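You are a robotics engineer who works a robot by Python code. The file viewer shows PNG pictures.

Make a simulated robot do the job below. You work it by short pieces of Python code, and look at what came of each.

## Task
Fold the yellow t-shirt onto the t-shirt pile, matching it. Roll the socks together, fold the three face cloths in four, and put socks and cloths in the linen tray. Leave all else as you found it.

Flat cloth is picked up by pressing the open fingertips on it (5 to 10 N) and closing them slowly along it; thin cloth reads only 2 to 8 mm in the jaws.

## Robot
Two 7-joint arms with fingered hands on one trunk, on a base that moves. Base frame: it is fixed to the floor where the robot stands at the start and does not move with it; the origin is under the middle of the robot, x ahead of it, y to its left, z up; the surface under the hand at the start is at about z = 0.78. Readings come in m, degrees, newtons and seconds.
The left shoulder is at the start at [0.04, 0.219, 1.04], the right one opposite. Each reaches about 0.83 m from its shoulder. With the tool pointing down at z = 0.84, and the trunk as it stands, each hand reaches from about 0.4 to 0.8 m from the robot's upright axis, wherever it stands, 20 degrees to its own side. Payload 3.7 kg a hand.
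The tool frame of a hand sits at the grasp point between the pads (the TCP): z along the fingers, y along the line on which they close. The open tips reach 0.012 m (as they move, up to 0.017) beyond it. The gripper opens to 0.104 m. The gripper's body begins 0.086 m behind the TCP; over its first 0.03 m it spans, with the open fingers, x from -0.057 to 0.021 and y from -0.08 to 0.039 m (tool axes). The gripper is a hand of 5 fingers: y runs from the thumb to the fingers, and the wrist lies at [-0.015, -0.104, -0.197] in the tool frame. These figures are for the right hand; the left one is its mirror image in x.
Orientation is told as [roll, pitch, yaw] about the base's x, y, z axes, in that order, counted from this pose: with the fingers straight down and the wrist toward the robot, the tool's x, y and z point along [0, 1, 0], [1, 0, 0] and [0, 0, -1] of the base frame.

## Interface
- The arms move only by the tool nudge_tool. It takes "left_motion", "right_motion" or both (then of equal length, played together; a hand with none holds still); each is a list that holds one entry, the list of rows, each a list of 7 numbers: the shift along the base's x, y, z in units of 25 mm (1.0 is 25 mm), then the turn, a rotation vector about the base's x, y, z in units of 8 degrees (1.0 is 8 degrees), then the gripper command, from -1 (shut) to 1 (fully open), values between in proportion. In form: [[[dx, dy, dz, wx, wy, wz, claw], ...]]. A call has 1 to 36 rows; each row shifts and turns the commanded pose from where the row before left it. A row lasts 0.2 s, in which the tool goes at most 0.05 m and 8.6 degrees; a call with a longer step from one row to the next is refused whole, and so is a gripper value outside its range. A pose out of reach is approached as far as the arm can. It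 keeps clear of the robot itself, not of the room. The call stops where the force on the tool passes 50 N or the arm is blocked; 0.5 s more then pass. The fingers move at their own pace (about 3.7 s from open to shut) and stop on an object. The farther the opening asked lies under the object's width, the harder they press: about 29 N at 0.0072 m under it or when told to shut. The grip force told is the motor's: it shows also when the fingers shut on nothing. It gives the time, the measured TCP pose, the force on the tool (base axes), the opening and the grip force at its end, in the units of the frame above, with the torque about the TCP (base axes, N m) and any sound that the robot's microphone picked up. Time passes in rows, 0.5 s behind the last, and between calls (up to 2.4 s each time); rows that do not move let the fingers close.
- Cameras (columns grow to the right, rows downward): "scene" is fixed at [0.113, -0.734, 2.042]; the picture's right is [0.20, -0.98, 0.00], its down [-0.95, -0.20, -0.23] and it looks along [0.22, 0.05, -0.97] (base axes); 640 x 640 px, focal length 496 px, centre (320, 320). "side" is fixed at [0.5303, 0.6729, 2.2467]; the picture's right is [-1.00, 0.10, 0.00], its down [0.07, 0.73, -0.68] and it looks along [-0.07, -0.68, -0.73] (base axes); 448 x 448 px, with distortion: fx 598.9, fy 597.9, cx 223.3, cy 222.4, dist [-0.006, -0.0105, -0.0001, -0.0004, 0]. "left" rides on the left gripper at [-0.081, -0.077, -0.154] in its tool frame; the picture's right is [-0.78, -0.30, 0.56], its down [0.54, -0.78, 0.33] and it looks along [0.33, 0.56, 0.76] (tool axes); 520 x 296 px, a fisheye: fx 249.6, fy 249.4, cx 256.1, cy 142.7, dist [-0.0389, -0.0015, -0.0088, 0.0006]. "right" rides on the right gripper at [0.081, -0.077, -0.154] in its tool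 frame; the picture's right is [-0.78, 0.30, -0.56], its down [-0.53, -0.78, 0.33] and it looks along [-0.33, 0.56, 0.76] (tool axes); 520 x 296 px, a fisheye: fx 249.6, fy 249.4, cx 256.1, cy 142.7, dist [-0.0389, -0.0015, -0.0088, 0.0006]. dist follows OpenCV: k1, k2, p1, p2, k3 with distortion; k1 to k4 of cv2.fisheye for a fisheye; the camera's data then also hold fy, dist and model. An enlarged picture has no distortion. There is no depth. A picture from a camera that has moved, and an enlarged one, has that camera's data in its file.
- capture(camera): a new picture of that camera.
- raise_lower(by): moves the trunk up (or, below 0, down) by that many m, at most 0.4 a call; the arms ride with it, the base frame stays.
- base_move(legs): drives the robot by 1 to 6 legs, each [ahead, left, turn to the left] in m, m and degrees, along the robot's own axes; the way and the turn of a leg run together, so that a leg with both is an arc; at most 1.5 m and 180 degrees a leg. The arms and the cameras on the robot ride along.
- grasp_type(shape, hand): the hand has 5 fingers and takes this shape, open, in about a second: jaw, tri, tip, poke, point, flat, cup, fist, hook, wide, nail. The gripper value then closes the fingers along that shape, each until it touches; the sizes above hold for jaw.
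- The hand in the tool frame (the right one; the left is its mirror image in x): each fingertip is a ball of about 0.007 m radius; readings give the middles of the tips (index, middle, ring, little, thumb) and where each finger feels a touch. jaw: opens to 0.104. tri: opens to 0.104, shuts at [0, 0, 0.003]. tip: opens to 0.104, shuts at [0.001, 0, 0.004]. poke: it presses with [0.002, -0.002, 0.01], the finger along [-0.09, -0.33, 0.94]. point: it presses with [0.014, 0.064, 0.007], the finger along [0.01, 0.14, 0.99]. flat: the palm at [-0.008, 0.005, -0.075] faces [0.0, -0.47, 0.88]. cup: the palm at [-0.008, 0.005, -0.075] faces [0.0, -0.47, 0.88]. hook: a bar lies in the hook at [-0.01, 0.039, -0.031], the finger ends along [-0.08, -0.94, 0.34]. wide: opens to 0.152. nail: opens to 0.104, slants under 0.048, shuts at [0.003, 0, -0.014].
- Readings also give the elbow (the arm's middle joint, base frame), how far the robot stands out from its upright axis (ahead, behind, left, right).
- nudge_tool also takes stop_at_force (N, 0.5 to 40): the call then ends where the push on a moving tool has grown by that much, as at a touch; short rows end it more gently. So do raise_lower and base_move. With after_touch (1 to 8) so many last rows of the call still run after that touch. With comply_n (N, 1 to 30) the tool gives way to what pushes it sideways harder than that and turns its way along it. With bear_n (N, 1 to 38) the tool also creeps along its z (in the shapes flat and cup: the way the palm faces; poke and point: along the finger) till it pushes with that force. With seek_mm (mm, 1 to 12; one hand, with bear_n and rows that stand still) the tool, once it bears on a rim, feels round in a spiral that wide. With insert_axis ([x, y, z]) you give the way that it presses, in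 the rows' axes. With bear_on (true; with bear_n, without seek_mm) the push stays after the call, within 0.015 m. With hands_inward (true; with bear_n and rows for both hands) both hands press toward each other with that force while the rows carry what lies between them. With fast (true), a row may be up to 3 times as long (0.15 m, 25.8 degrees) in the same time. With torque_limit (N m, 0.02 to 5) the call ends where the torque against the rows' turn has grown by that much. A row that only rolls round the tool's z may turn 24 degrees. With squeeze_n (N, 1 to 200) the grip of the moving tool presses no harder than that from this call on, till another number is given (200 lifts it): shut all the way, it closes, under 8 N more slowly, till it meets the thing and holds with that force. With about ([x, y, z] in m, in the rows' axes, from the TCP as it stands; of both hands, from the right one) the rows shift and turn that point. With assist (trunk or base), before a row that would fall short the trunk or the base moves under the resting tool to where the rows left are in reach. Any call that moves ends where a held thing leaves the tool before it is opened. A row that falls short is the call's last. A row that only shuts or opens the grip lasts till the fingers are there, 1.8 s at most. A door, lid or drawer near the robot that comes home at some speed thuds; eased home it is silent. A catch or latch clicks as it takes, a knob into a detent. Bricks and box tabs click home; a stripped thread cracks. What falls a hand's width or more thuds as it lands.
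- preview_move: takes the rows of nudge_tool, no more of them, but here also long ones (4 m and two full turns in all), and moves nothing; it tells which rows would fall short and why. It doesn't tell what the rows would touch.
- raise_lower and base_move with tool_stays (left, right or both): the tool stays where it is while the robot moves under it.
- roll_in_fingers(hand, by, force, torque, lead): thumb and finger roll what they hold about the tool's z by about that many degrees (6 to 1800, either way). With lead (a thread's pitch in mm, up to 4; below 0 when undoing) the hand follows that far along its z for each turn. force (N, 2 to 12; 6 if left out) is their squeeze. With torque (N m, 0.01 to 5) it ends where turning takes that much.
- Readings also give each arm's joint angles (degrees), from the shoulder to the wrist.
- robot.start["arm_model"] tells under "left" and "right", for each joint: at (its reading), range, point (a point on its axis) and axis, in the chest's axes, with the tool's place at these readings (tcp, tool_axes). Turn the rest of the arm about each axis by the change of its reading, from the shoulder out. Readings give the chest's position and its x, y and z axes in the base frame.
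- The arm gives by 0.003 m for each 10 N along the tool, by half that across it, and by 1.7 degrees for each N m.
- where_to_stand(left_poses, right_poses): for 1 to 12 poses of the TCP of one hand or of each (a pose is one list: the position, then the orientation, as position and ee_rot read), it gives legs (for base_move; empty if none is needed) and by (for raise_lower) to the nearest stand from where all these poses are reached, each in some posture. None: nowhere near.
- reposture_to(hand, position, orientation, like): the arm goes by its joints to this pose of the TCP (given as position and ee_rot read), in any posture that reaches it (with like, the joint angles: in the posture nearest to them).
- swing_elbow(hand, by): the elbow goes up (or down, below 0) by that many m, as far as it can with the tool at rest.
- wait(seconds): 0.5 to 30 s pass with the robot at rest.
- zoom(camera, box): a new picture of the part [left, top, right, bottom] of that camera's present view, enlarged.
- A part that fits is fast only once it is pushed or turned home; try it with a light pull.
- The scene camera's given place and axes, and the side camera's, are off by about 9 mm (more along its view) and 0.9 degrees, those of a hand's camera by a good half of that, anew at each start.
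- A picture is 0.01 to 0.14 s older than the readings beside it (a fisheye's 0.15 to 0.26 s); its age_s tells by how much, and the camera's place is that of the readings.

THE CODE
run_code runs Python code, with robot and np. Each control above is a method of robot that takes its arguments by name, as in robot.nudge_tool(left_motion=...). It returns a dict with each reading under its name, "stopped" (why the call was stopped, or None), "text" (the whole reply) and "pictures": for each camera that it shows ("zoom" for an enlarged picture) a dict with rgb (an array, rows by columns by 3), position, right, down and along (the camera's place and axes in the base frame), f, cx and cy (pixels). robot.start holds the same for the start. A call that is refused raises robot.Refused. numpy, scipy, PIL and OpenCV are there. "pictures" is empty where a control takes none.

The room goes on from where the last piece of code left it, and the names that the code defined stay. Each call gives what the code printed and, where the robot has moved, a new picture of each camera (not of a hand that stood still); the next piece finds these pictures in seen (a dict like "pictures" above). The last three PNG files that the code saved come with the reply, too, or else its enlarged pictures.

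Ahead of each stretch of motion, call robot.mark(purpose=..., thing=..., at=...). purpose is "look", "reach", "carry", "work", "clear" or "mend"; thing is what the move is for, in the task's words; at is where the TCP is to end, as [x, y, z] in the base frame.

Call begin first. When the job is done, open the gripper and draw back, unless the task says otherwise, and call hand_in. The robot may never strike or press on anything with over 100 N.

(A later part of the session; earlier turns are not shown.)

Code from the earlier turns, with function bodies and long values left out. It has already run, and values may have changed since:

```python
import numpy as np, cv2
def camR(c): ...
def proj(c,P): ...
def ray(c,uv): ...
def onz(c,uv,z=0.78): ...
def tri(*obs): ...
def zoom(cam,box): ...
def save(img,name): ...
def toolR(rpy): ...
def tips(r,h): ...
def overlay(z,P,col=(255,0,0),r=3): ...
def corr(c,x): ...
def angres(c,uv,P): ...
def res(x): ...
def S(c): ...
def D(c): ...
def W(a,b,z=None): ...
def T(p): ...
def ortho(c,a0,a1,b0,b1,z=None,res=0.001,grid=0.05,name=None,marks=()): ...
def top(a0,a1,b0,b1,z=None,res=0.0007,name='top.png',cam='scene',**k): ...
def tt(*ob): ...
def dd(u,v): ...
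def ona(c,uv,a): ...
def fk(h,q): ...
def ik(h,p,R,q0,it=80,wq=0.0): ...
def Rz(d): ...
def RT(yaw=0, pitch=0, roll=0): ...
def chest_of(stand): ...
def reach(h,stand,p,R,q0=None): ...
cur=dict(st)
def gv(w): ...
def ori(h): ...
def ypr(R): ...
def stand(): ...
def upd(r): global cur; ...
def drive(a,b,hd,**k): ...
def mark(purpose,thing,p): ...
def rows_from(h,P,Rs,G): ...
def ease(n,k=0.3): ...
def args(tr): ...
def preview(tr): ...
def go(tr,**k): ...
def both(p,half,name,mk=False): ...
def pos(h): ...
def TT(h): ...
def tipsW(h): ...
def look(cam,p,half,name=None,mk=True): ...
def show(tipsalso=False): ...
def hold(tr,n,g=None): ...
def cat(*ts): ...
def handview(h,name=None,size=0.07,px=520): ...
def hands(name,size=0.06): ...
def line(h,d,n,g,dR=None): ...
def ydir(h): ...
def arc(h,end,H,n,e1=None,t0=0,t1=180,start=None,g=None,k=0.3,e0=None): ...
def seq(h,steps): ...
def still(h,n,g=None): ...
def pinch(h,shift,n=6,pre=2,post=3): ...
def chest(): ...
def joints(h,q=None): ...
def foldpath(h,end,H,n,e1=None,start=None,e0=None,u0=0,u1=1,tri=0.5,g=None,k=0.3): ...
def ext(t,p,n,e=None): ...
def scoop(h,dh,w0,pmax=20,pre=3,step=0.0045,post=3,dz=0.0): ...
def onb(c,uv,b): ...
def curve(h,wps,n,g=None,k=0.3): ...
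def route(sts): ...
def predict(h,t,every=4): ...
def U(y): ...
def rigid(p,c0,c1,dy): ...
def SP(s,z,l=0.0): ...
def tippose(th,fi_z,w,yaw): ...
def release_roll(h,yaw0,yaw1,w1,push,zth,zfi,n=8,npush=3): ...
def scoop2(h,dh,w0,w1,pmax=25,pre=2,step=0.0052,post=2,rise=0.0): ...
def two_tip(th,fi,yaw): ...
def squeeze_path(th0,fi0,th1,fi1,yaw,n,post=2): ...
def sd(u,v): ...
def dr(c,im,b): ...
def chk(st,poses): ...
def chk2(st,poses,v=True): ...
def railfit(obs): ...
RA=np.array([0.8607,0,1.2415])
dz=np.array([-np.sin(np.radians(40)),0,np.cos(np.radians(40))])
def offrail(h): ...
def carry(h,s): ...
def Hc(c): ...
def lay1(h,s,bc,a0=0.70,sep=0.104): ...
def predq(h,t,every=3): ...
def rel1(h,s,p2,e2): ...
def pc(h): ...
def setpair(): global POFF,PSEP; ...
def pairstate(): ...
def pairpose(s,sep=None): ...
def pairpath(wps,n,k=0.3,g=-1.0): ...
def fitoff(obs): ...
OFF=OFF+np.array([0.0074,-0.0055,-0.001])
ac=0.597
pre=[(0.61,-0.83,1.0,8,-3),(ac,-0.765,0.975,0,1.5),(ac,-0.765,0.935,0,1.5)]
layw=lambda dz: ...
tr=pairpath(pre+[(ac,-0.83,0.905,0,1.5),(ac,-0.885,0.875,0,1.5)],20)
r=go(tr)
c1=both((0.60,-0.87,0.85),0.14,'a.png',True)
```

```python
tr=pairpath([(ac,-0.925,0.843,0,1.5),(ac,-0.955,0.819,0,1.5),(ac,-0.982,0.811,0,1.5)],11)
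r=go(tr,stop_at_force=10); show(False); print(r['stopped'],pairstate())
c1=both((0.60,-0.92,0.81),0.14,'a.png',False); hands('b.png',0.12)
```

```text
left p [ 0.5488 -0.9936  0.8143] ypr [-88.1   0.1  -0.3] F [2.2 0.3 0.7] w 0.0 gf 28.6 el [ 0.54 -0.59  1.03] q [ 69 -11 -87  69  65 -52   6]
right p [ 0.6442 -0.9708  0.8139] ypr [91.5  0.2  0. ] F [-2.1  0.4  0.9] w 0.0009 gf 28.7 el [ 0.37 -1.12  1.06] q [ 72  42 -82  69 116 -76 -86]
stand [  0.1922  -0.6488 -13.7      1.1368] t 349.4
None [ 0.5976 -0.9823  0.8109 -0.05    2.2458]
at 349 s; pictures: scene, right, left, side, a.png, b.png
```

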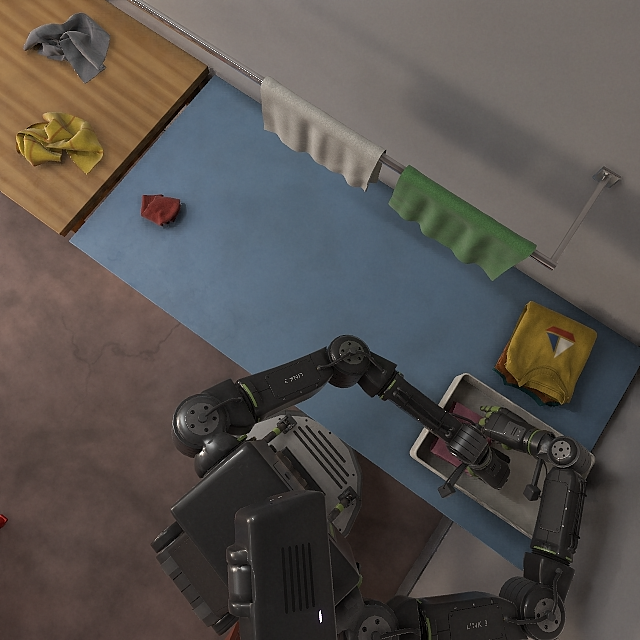

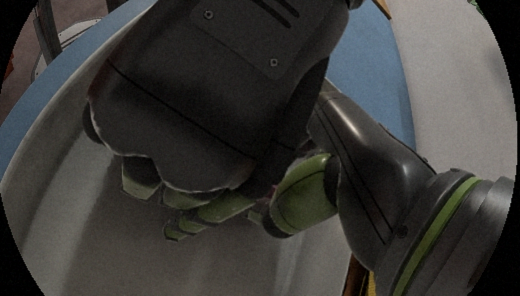

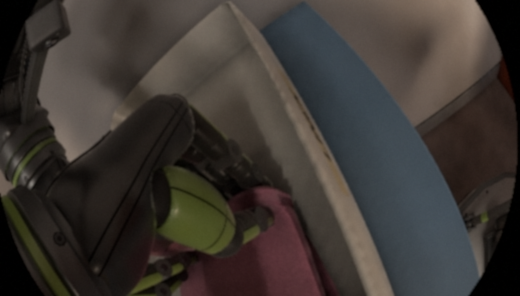

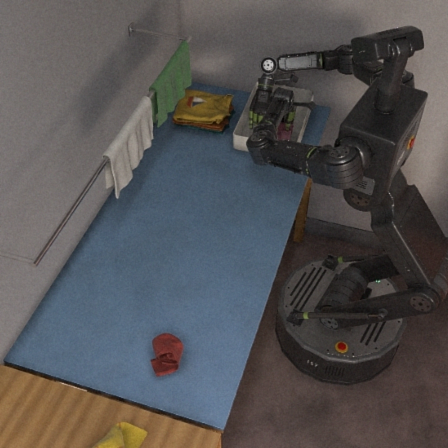

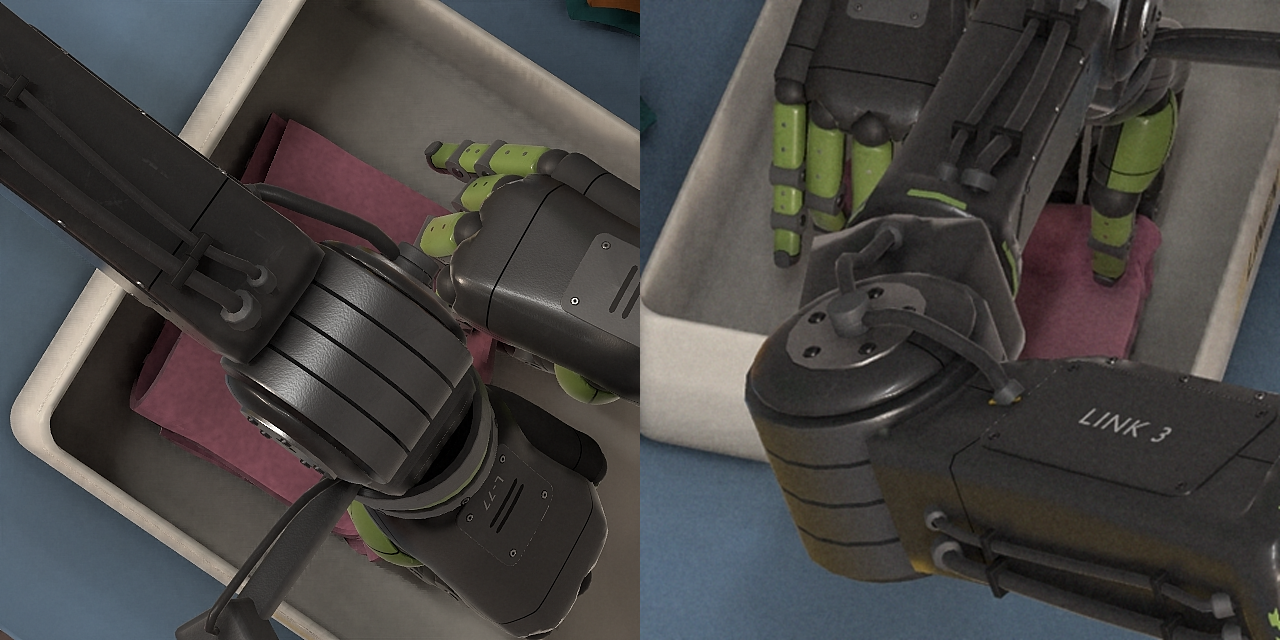

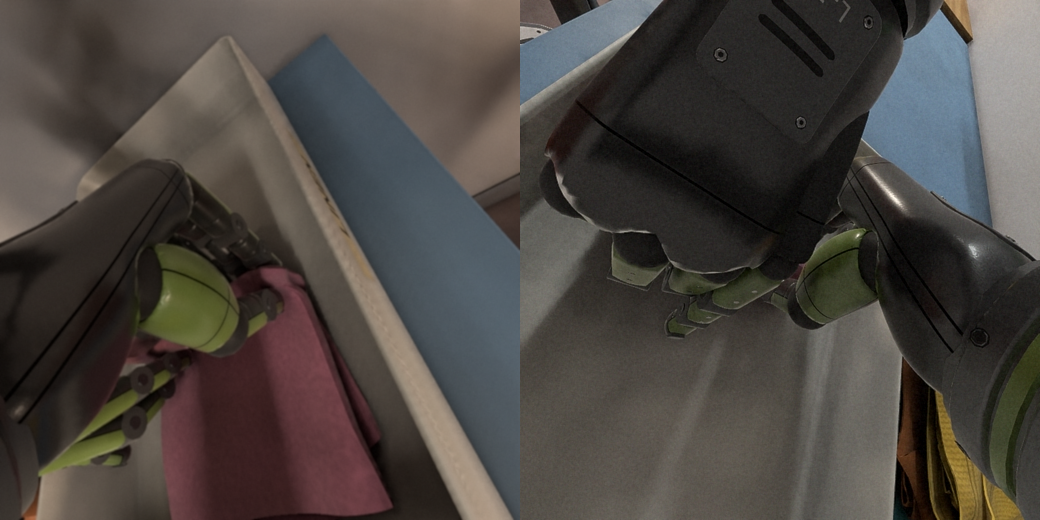

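```python
def rel2(h,d_open,exit_):
    p=pos(h); R=ori(h); P=[]
    for i in range(1,6): P.append(p+[0,-d_open*i/5,0.0004*i])
    q=P[-1]
    P+= [q+[0,-0.007,0.001],q+[0,-0.014,0.004],q+[0,-0.018,0.014],q+[0,-0.018,0.035],q+[0,-0.012,0.065]]
    t=(np.array(P),[R]*len(P),[gv(0.046)]*len(P))
    for pe,e,n in exit_: t=ext(t,pe,n,e)
    return t
tl=rel2('left',0.008,[((0.548,-0.94,0.935),(-85,3),3),((0.58,-0.72,1.02),(-50,15),7)])
tr=rel2('right',0.028,[((0.648,-0.995,0.935),(90,0),3),((0.66,-0.90,1.03),(55,12),7)])
pv=preview({'left':tl,'right':tr}); predq('left',tl,4); predq('right',tr,4)
if 'every row is in reach' in pv['text']:
    mark('clear','pink face cloth',tr[0][-1])
    r=go({'left':tl,'right':tr}); show(False); print(r['stopped'])
    c1=both((0.60,-0.93,0.80),0.15,'a.png',False); top(0.47,0.76,-1.1,-0.8,z=0.80,res=0.0004,name='b.png')
```

```text
every row is in reach
left fingertips at the last pose, as now bent (base frame): [[0.234, -0.888, 1.018], [0.25, -0.883, 1.017], [0.266, -0.877, 1.02], [0.29, -0.907, 1.043], [0.235, -0.867, 1.013]]
right fingertips at the last pose, as now bent (base frame): [[0.238, -1.076, 1.028], [0.247, -1.088, 1.027], [0.255, -1.104, 1.031], [0.296, -1.098, 1.051], [0.225, -1.09, 1.025]]
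l 3 [ 0.549 -1.     0.816] [ 69. -12. -87.  66.  66. -52.   4.] [ 0.55 -0.6   1.03] 0.000
l 7 [ 0.549 -1.02   0.83 ] [ 70. -16. -85.  61.  67. -52.   2.] [ 0.54 -0.62  1.04] 0.000
l 11 [ 0.548 -0.965  0.917] [ 78.  -4. -81.  84.  67. -61.  15.] [ 0.58 -0.56  1.07] 0.000
l 15 [ 0.562 -0.846  0.971] [ 79.  18. -76. 116.  56. -69.  42.] [ 0.61 -0.44  1.08] 0.000
l 19 [ 0.58 -0.72  1.02] [ 80.  39. -68. 139.  52. -80.  61.] [ 0.59 -0.33  1.1 ] 0.000
r 3 [ 0.644 -0.993  0.816] [ 72.  42. -81.  65. 117. -78. -89.] [ 0.37 -1.12  1.06] 0.000
r 7 [ 0.644 -1.017  0.83 ] [ 73.  43. -80.  62. 118. -82. -92.] [ 0.37 -1.13  1.07] 0.000
r 11 [ 0.647 -1.     0.917] [ 81.  45. -79.  69. 119. -86. -81.] [ 0.37 -1.13  1.1 ] 0.000
r 15 [ 0.653 -0.954  0.976] [ 85.  49. -77.  81. 121. -76. -59.] [ 0.35 -1.15  1.12] 0.000
r 19 [ 0.66 -0.9   1.03] [ 90.  53. -77.  98. 112. -57. -28.] [ 0.34 -1.16  1.14] 0.000
left p [ 0.5801 -0.7201  1.0196] ypr [-50.5  15.1   0.1] F [ 1.   0.5 -0.1] w 0.0455 gf 0.0 el [ 0.57 -0.31  1.13] q [ 86  41 -74 139  52 -75  63]
right p [ 0.6599 -0.9001  1.0298] ypr [55.1 12.1  0.4] F [0.6 0.1 0.2] w 0.0466 gf 0.1 el [ 0.32 -1.15  1.14] q [ 91  53 -79  98 114 -57 -28]
stand [  0.1922  -0.6489 -13.7      1.1374] t 354.6
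None
at 355 s; pictures: scene, right, left, side, a.png, b.png
```

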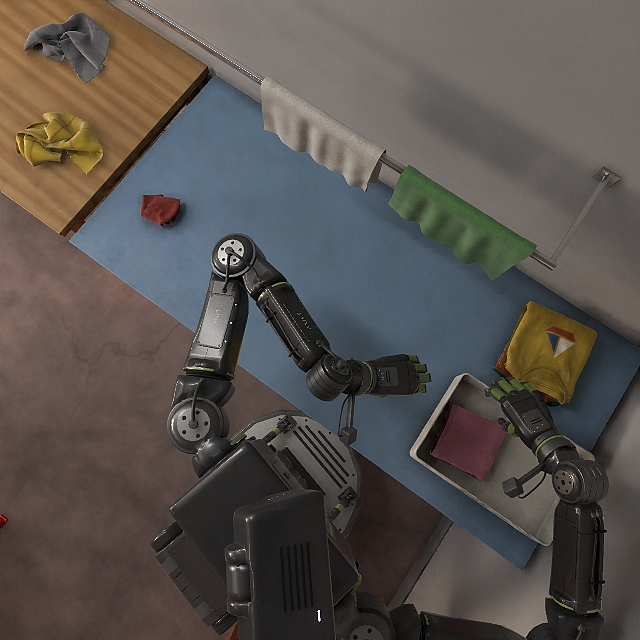

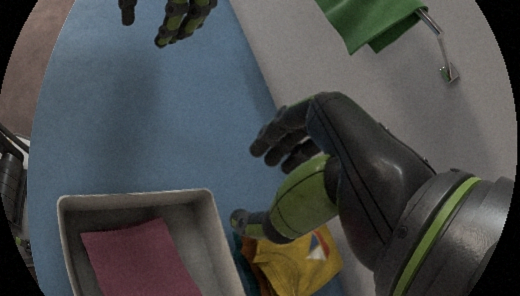

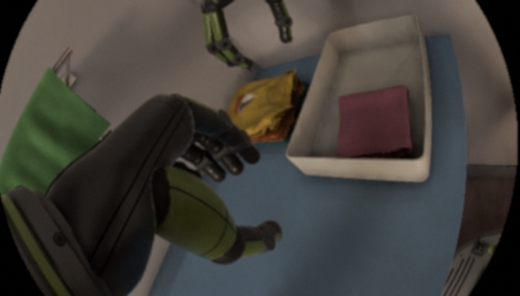

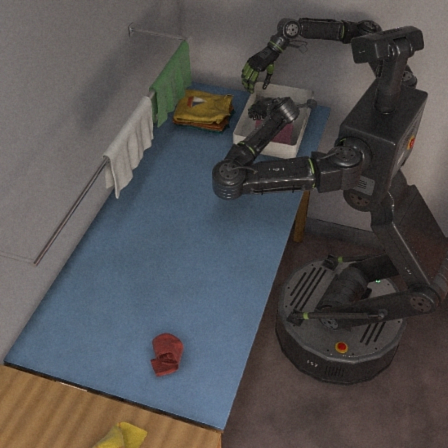

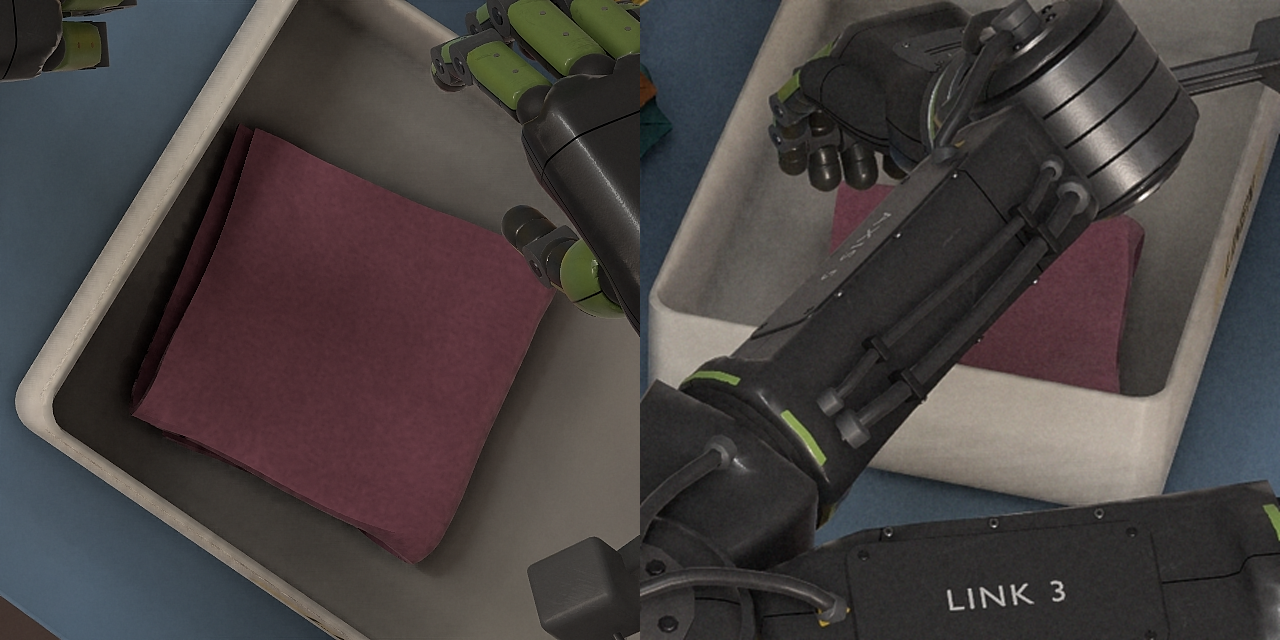

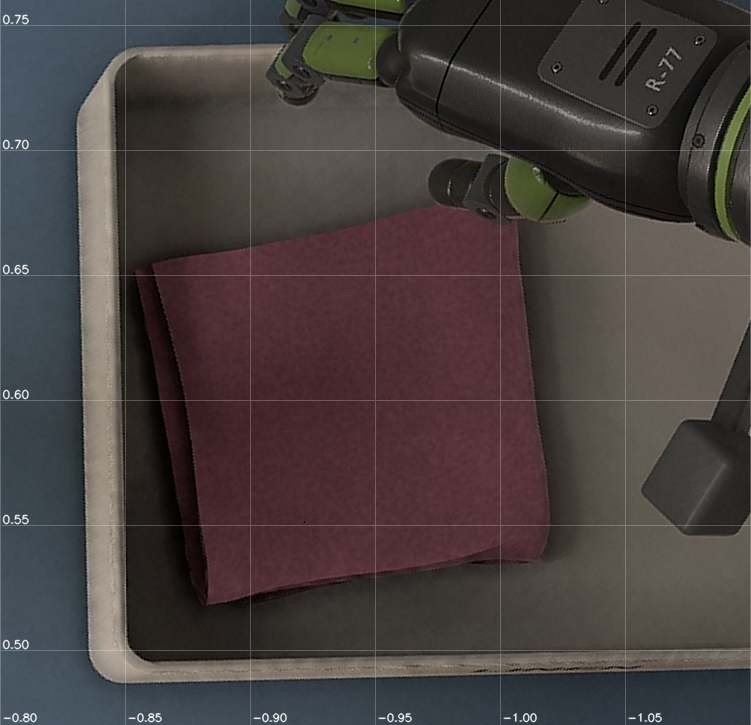

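```python
gb=-0.619
tl=curve('left',[((0.69,-0.575,1.18),(-18,32)),((0.77,gb+0.098,1.285),(-4,40)),((0.828,gb+0.1,1.277),(-4,40))],16,g=gv(0.046))
tr=curve('right',[((0.70,-0.80,1.18),(22,30)),((0.77,gb-0.108,1.285),(4,40)),((0.828,gb-0.1,1.277),(4,40))],16,g=gv(0.046))
pv=preview({'left':tl,'right':tr}); predq('left',tl,4); predq('right',tr,4)
if 'every row is in reach' in pv['text']:
    mark('reach','green face cloth',tr[0][-1])
    r=go({'left':tl,'right':tr}); show(False)
    c1=both((0.845,gb+0.10,1.26),0.08,'a.png',True); c2=both((0.845,gb-0.10,1.26),0.08,'b.png',True); hands('c.png')
```

```text
every row is in reach
left fingertips at the last pose, as now bent (base frame): [[0.566, -0.816, 1.294], [0.574, -0.801, 1.294], [0.58, -0.786, 1.298], [0.581, -0.768, 1.308], [0.527, -0.789, 1.256]]
right fingertips at the last pose, as now bent (base frame): [[0.493, -0.985, 1.294], [0.488, -1.001, 1.295], [0.48, -1.015, 1.297], [0.469, -1.028, 1.309], [0.447, -0.975, 1.256]]
l 3 [ 0.612 -0.665  1.069] [ 90.  50. -68. 142.  55. -80.  67.] [ 0.56 -0.27  1.14] 0.003
l 7 [ 0.675 -0.589  1.159] [ 97.  59. -61. 138.  55. -87.  67.] [ 0.53 -0.24  1.17] 0.000
l 11 [ 0.747 -0.527  1.275] [107.  55. -60. 120.  48. -94.  59.] [ 0.53 -0.25  1.2 ] 0.000
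l 15 [ 0.828 -0.519  1.277] [104.  52. -63. 106.  42. -82.  53.] [ 0.55 -0.26  1.19] 0.000
r 3 [ 0.668 -0.864  1.086] [ 98.  53. -81. 107. 100. -47.  -1.] [ 0.33 -1.16  1.17] 0.000
r 7 [ 0.699 -0.803  1.176] [110.  43. -83. 112.  67. -51.  48.] [ 0.37 -1.12  1.22] 0.000
r 11 [ 0.753 -0.735  1.279] [120.  20. -83.  96.  51. -67.  70.] [ 0.43 -1.02  1.29] 0.000
r 15 [ 0.828 -0.719  1.277] [117.  10. -85.  77.  49. -59.  64.] [ 0.46 -0.98  1.28] 0.000
left p [ 0.8286 -0.5197  1.2769] ypr [-4.  39.8  0.2] F [ 2.2  1.8 -0.2] w 0.0455 gf 0.1 el [ 0.53 -0.26  1.2 ] q [105  53 -64 106  43 -82  54]
right p [ 0.8281 -0.7196  1.277 ] ypr [ 4.  39.7 -0.4] F [ 2.7 -0.1  0.7] w 0.0466 gf 0.0 el [ 0.45 -0.97  1.28] q [116  10 -84  77  48 -61  63]
stand [  0.1922  -0.6488 -13.7      1.138 ] t 359.0
at 359 s; pictures: scene, right, left, side, a.png, b.png, c.png
```

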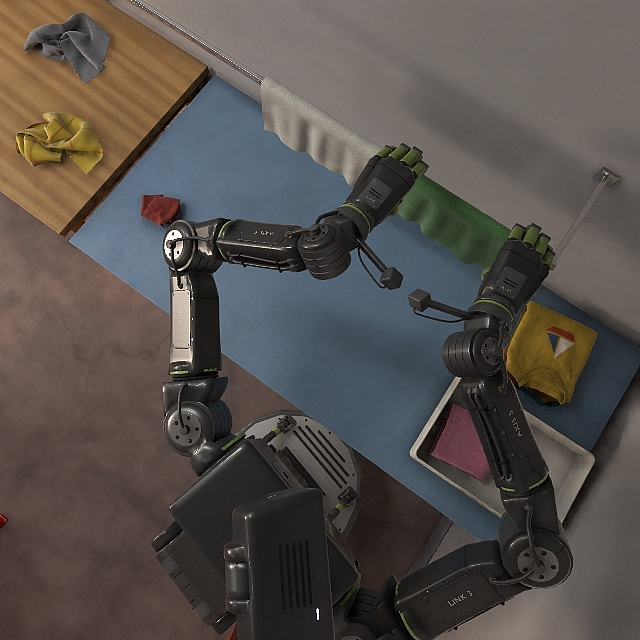

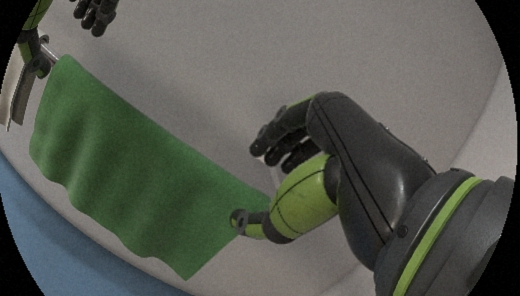

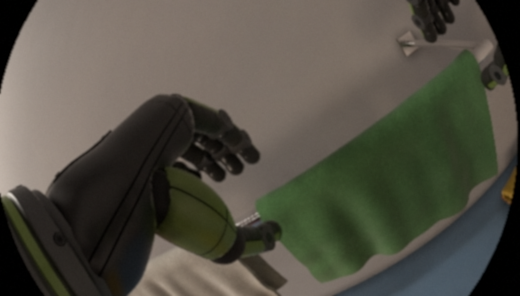

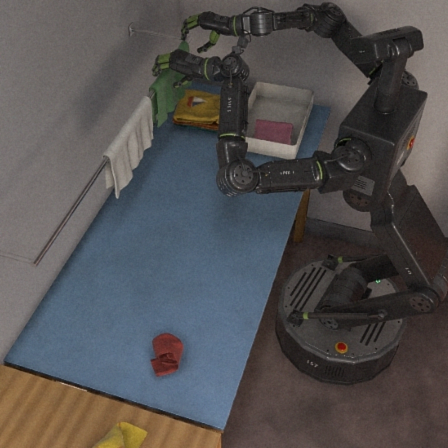

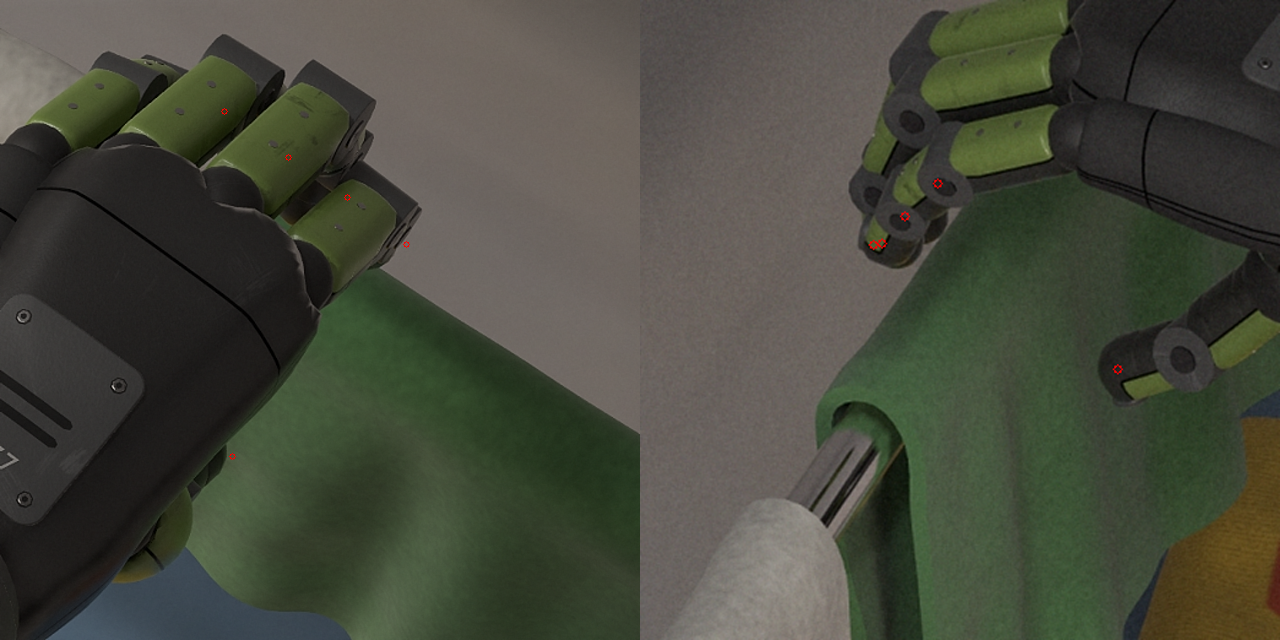

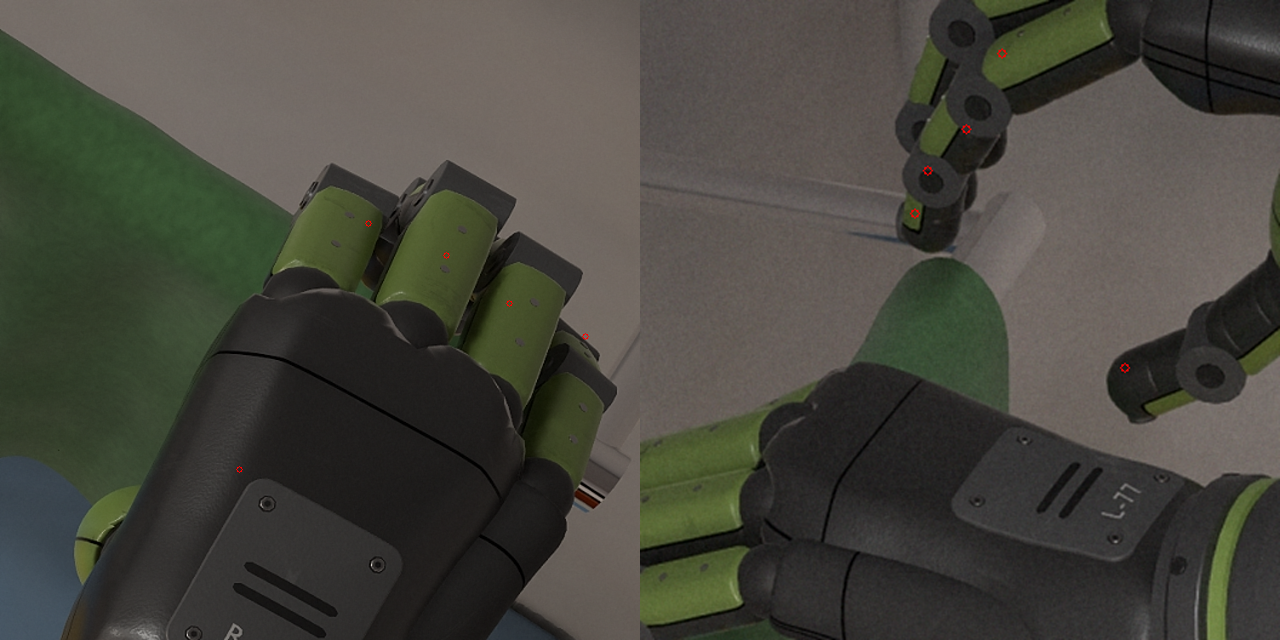

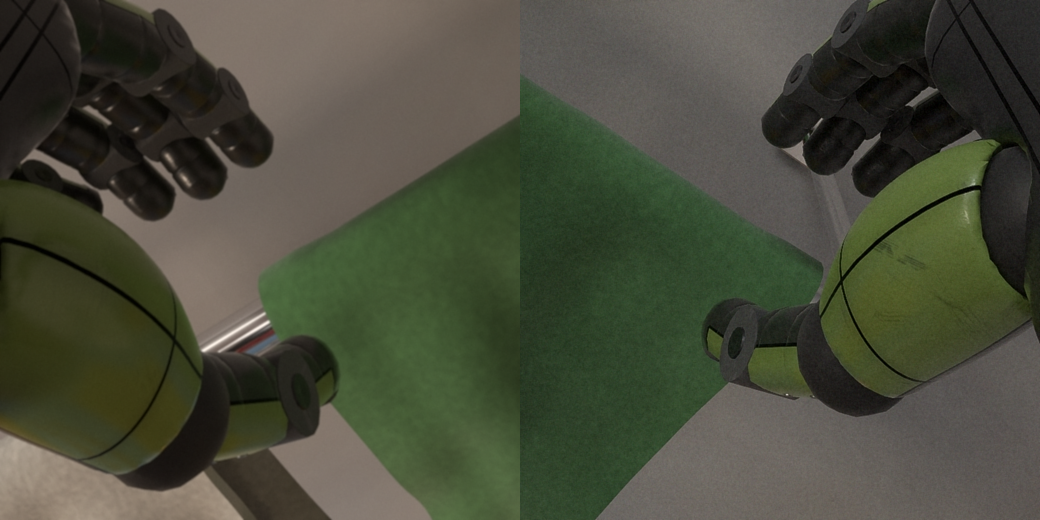

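```python
def railpick(name,pl,pr):
    mark('reach',name,pr)
    tl=curve('left',[(pl,(-4,40))],6); tr=curve('right',[(pr,(4,40))],6)
    tl=hold(hold(tl,1),5,-1.0); tr=hold(hold(tr,1),5,-1.0)
    r=go({'left':tl,'right':tr},squeeze_n=8); show(True); print(r['stopped'])
    gaps=[np.mean([t[1] for t in cur[h+'_fingertips'][:2]])-cur[h+'_fingertips'][4][1] for h in('left','right')]; print(gaps)
    if r['stopped'] or min(gaps)<0.028: return False
    mark('carry',name,pos('right')+0.026*dz)
    r=go({'left':offrail('left'),'right':offrail('right')},squeeze_n=8); show(True); print(r['stopped']); return True
ok=railpick('green face cloth',RA+[0,-0.522,0.002],RA+[0.002,-0.721,0.004])
c1=both((0.85,gb+0.11,1.243),0.08,'a.png',False); c2=both((0.85,gb-0.11,1.243),0.08,'b.png',False); hands('c.png')
```

```text
left p [ 0.8568 -0.5215  1.2508] ypr [-3.6 40.7 -0.4] F [0.4 1.7 9. ] w 0.0064 gf 7.8 el [ 0.54 -0.26  1.19] q [101  53 -67 103  39 -76  56]
   tips [[-0.006, 0.0089, 0.0043], [0.0112, 0.0089, 0.004], [0.0267, 0.0047, 0.0001], [0.0432, 0.0033, -0.0128], [-0.0009, -0.0108, 0.0023]]
right p [ 0.8601 -0.7209  1.2506] ypr [ 4.3 40.5 -0.2] F [-0.3 -0.8  6.3] w 0.0101 gf 7.8 el [ 0.46 -0.96  1.26] q [112   8 -85  71  45 -55  62]
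   tips [[0.006, 0.0124, 0.0043], [-0.0119, 0.0141, 0.0035], [-0.0273, 0.0114, 0.0009], [-0.042, 0.0072, -0.0129], [0.0009, -0.0136, 0.0031]]
stand [  0.192   -0.6489 -13.7      1.137 ] t 363.5
None
[np.float64(0.019700000000000002), np.float64(0.02685)]
at 365 s; pictures: scene, right, left, side, a.png, b.png, c.png
```

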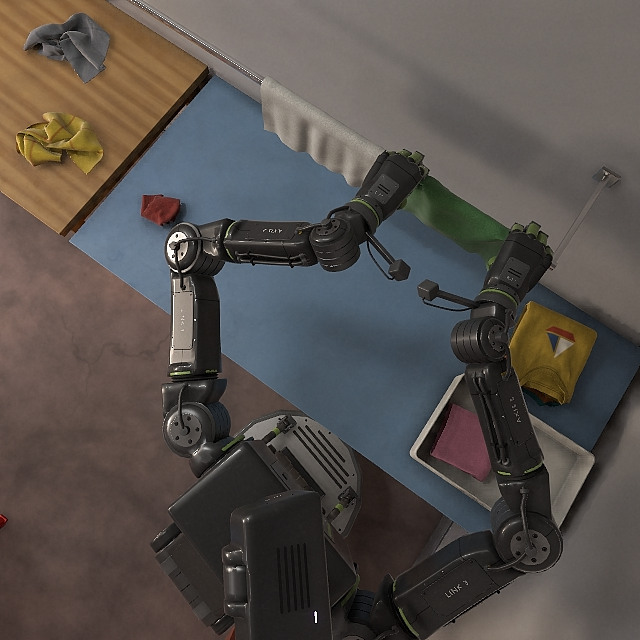

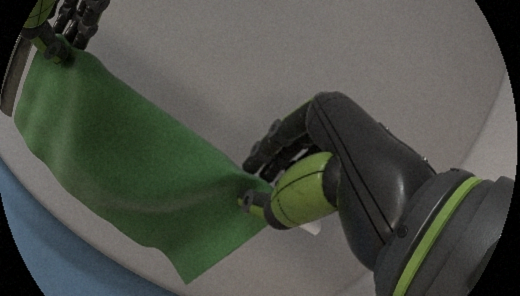

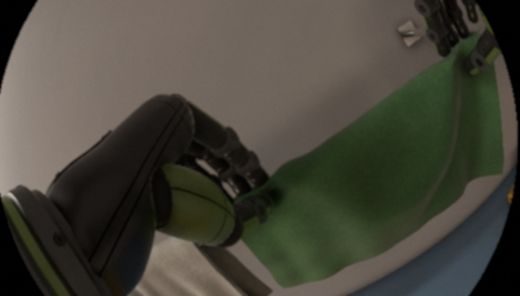

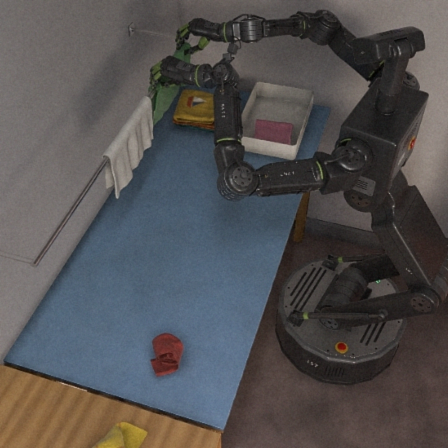

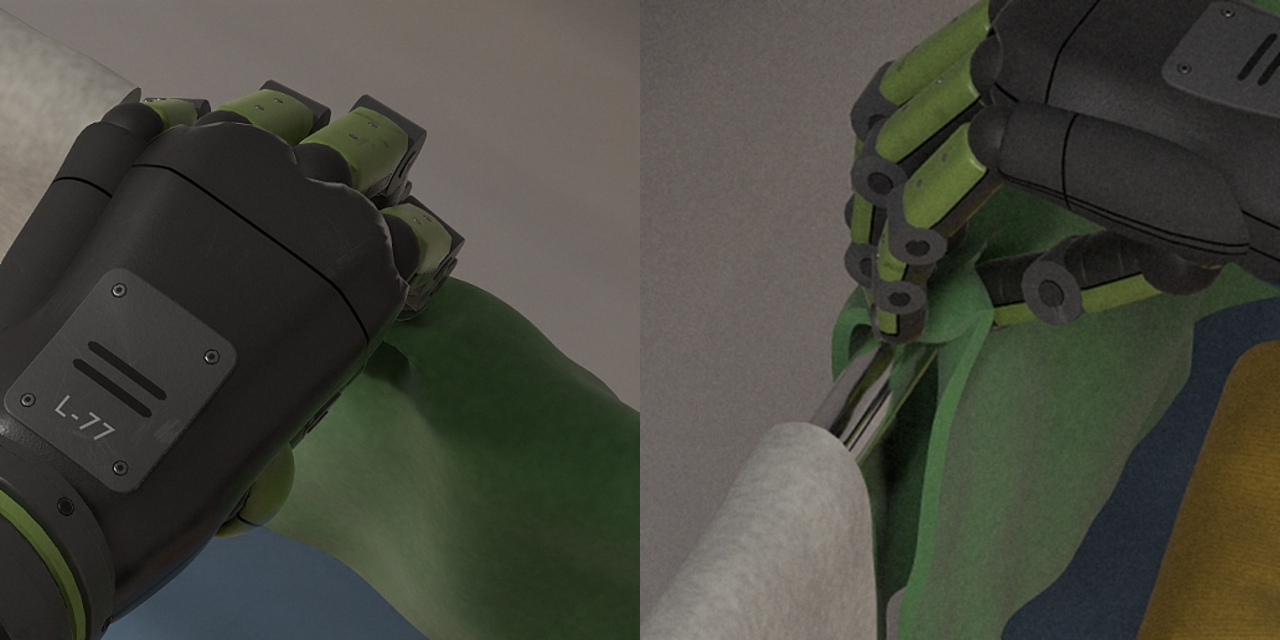

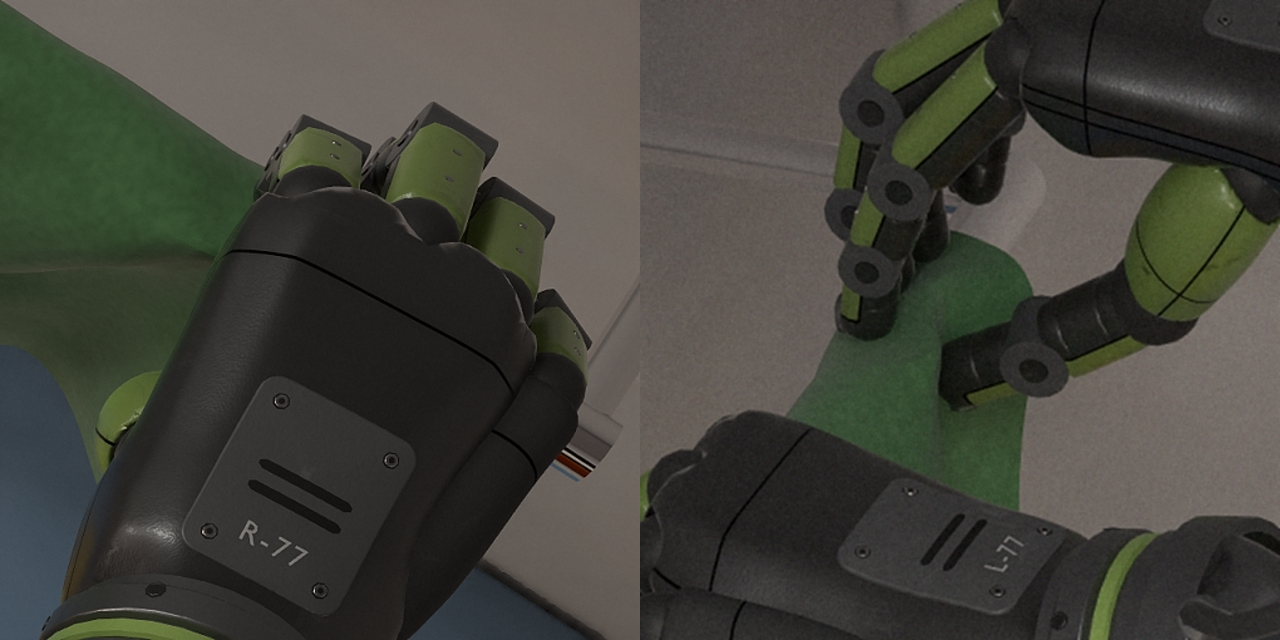

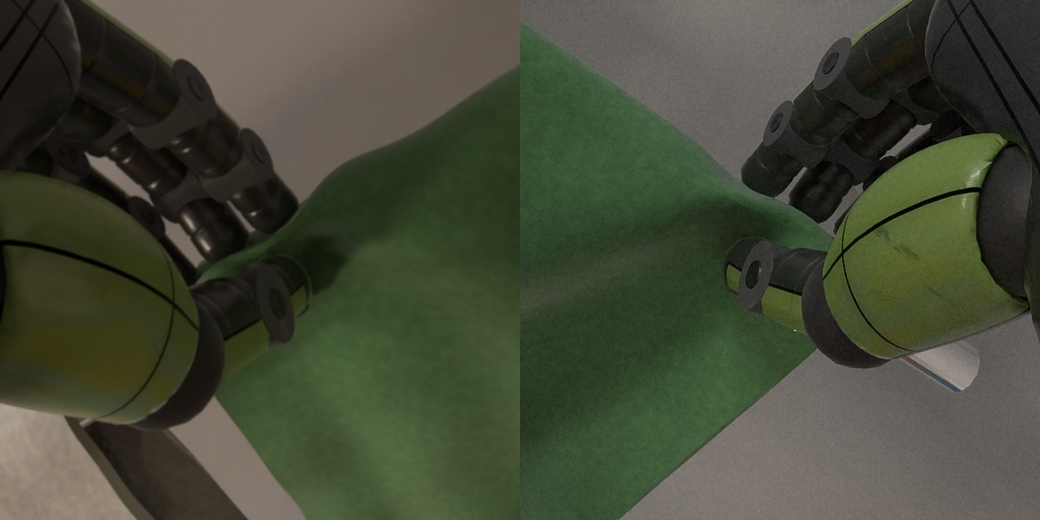

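```python
def offrail2(h,d):
    d=np.array(d); return pos(h)+np.outer(d,dz),[ori(h)]*len(d),[-1.0]*len(d)
mark('carry','green face cloth',pos('right')+0.02*dz)
r=go({'left':offrail2('left',[.001,.002,.003,.005,.008,.012,.018]),'right':offrail2('right',[.002,.004,.006,.008,.011,.015,.021])},squeeze_n=10); show(True); print(r['stopped'])
c1=both((0.85,gb+0.11,1.253),0.06,'a.png',False); c2=both((0.85,gb-0.10,1.263),0.06,'b.png',False); hands('c.png',0.05)
```

```text
left p [ 0.8482 -0.522   1.257 ] ypr [-3.7 40.  -0.3] F [ 2.4  1.6 -0.5] w 0.0046 gf 10.3 el [ 0.53 -0.26  1.19] q [103  53 -66 104  41 -78  55]
   tips [[-0.0064, 0.0077, 0.0041], [0.012, 0.0074, 0.0033], [0.0276, 0.003, -0.0011], [0.0432, 0.0036, -0.0117], [-0.001, -0.0097, 0.0018]]
right p [ 0.8496 -0.7206  1.2618] ypr [ 4.2 40.1 -0.1] F [2.6 0.1 0.6] w 0.0092 gf 9.9 el [ 0.45 -0.97  1.27] q [114   9 -85  73  47 -57  63]
   tips [[0.0051, 0.0098, 0.0033], [-0.0114, 0.0093, 0.0028], [-0.0271, 0.008, -0.001], [-0.042, 0.0072, -0.0129], [0.0007, -0.0071, 0.0009]]
stand [  0.1922  -0.6489 -13.7      1.1365] t 366.5
None
at 368 s; pictures: scene, right, left, side, a.png, b.png, c.png
```

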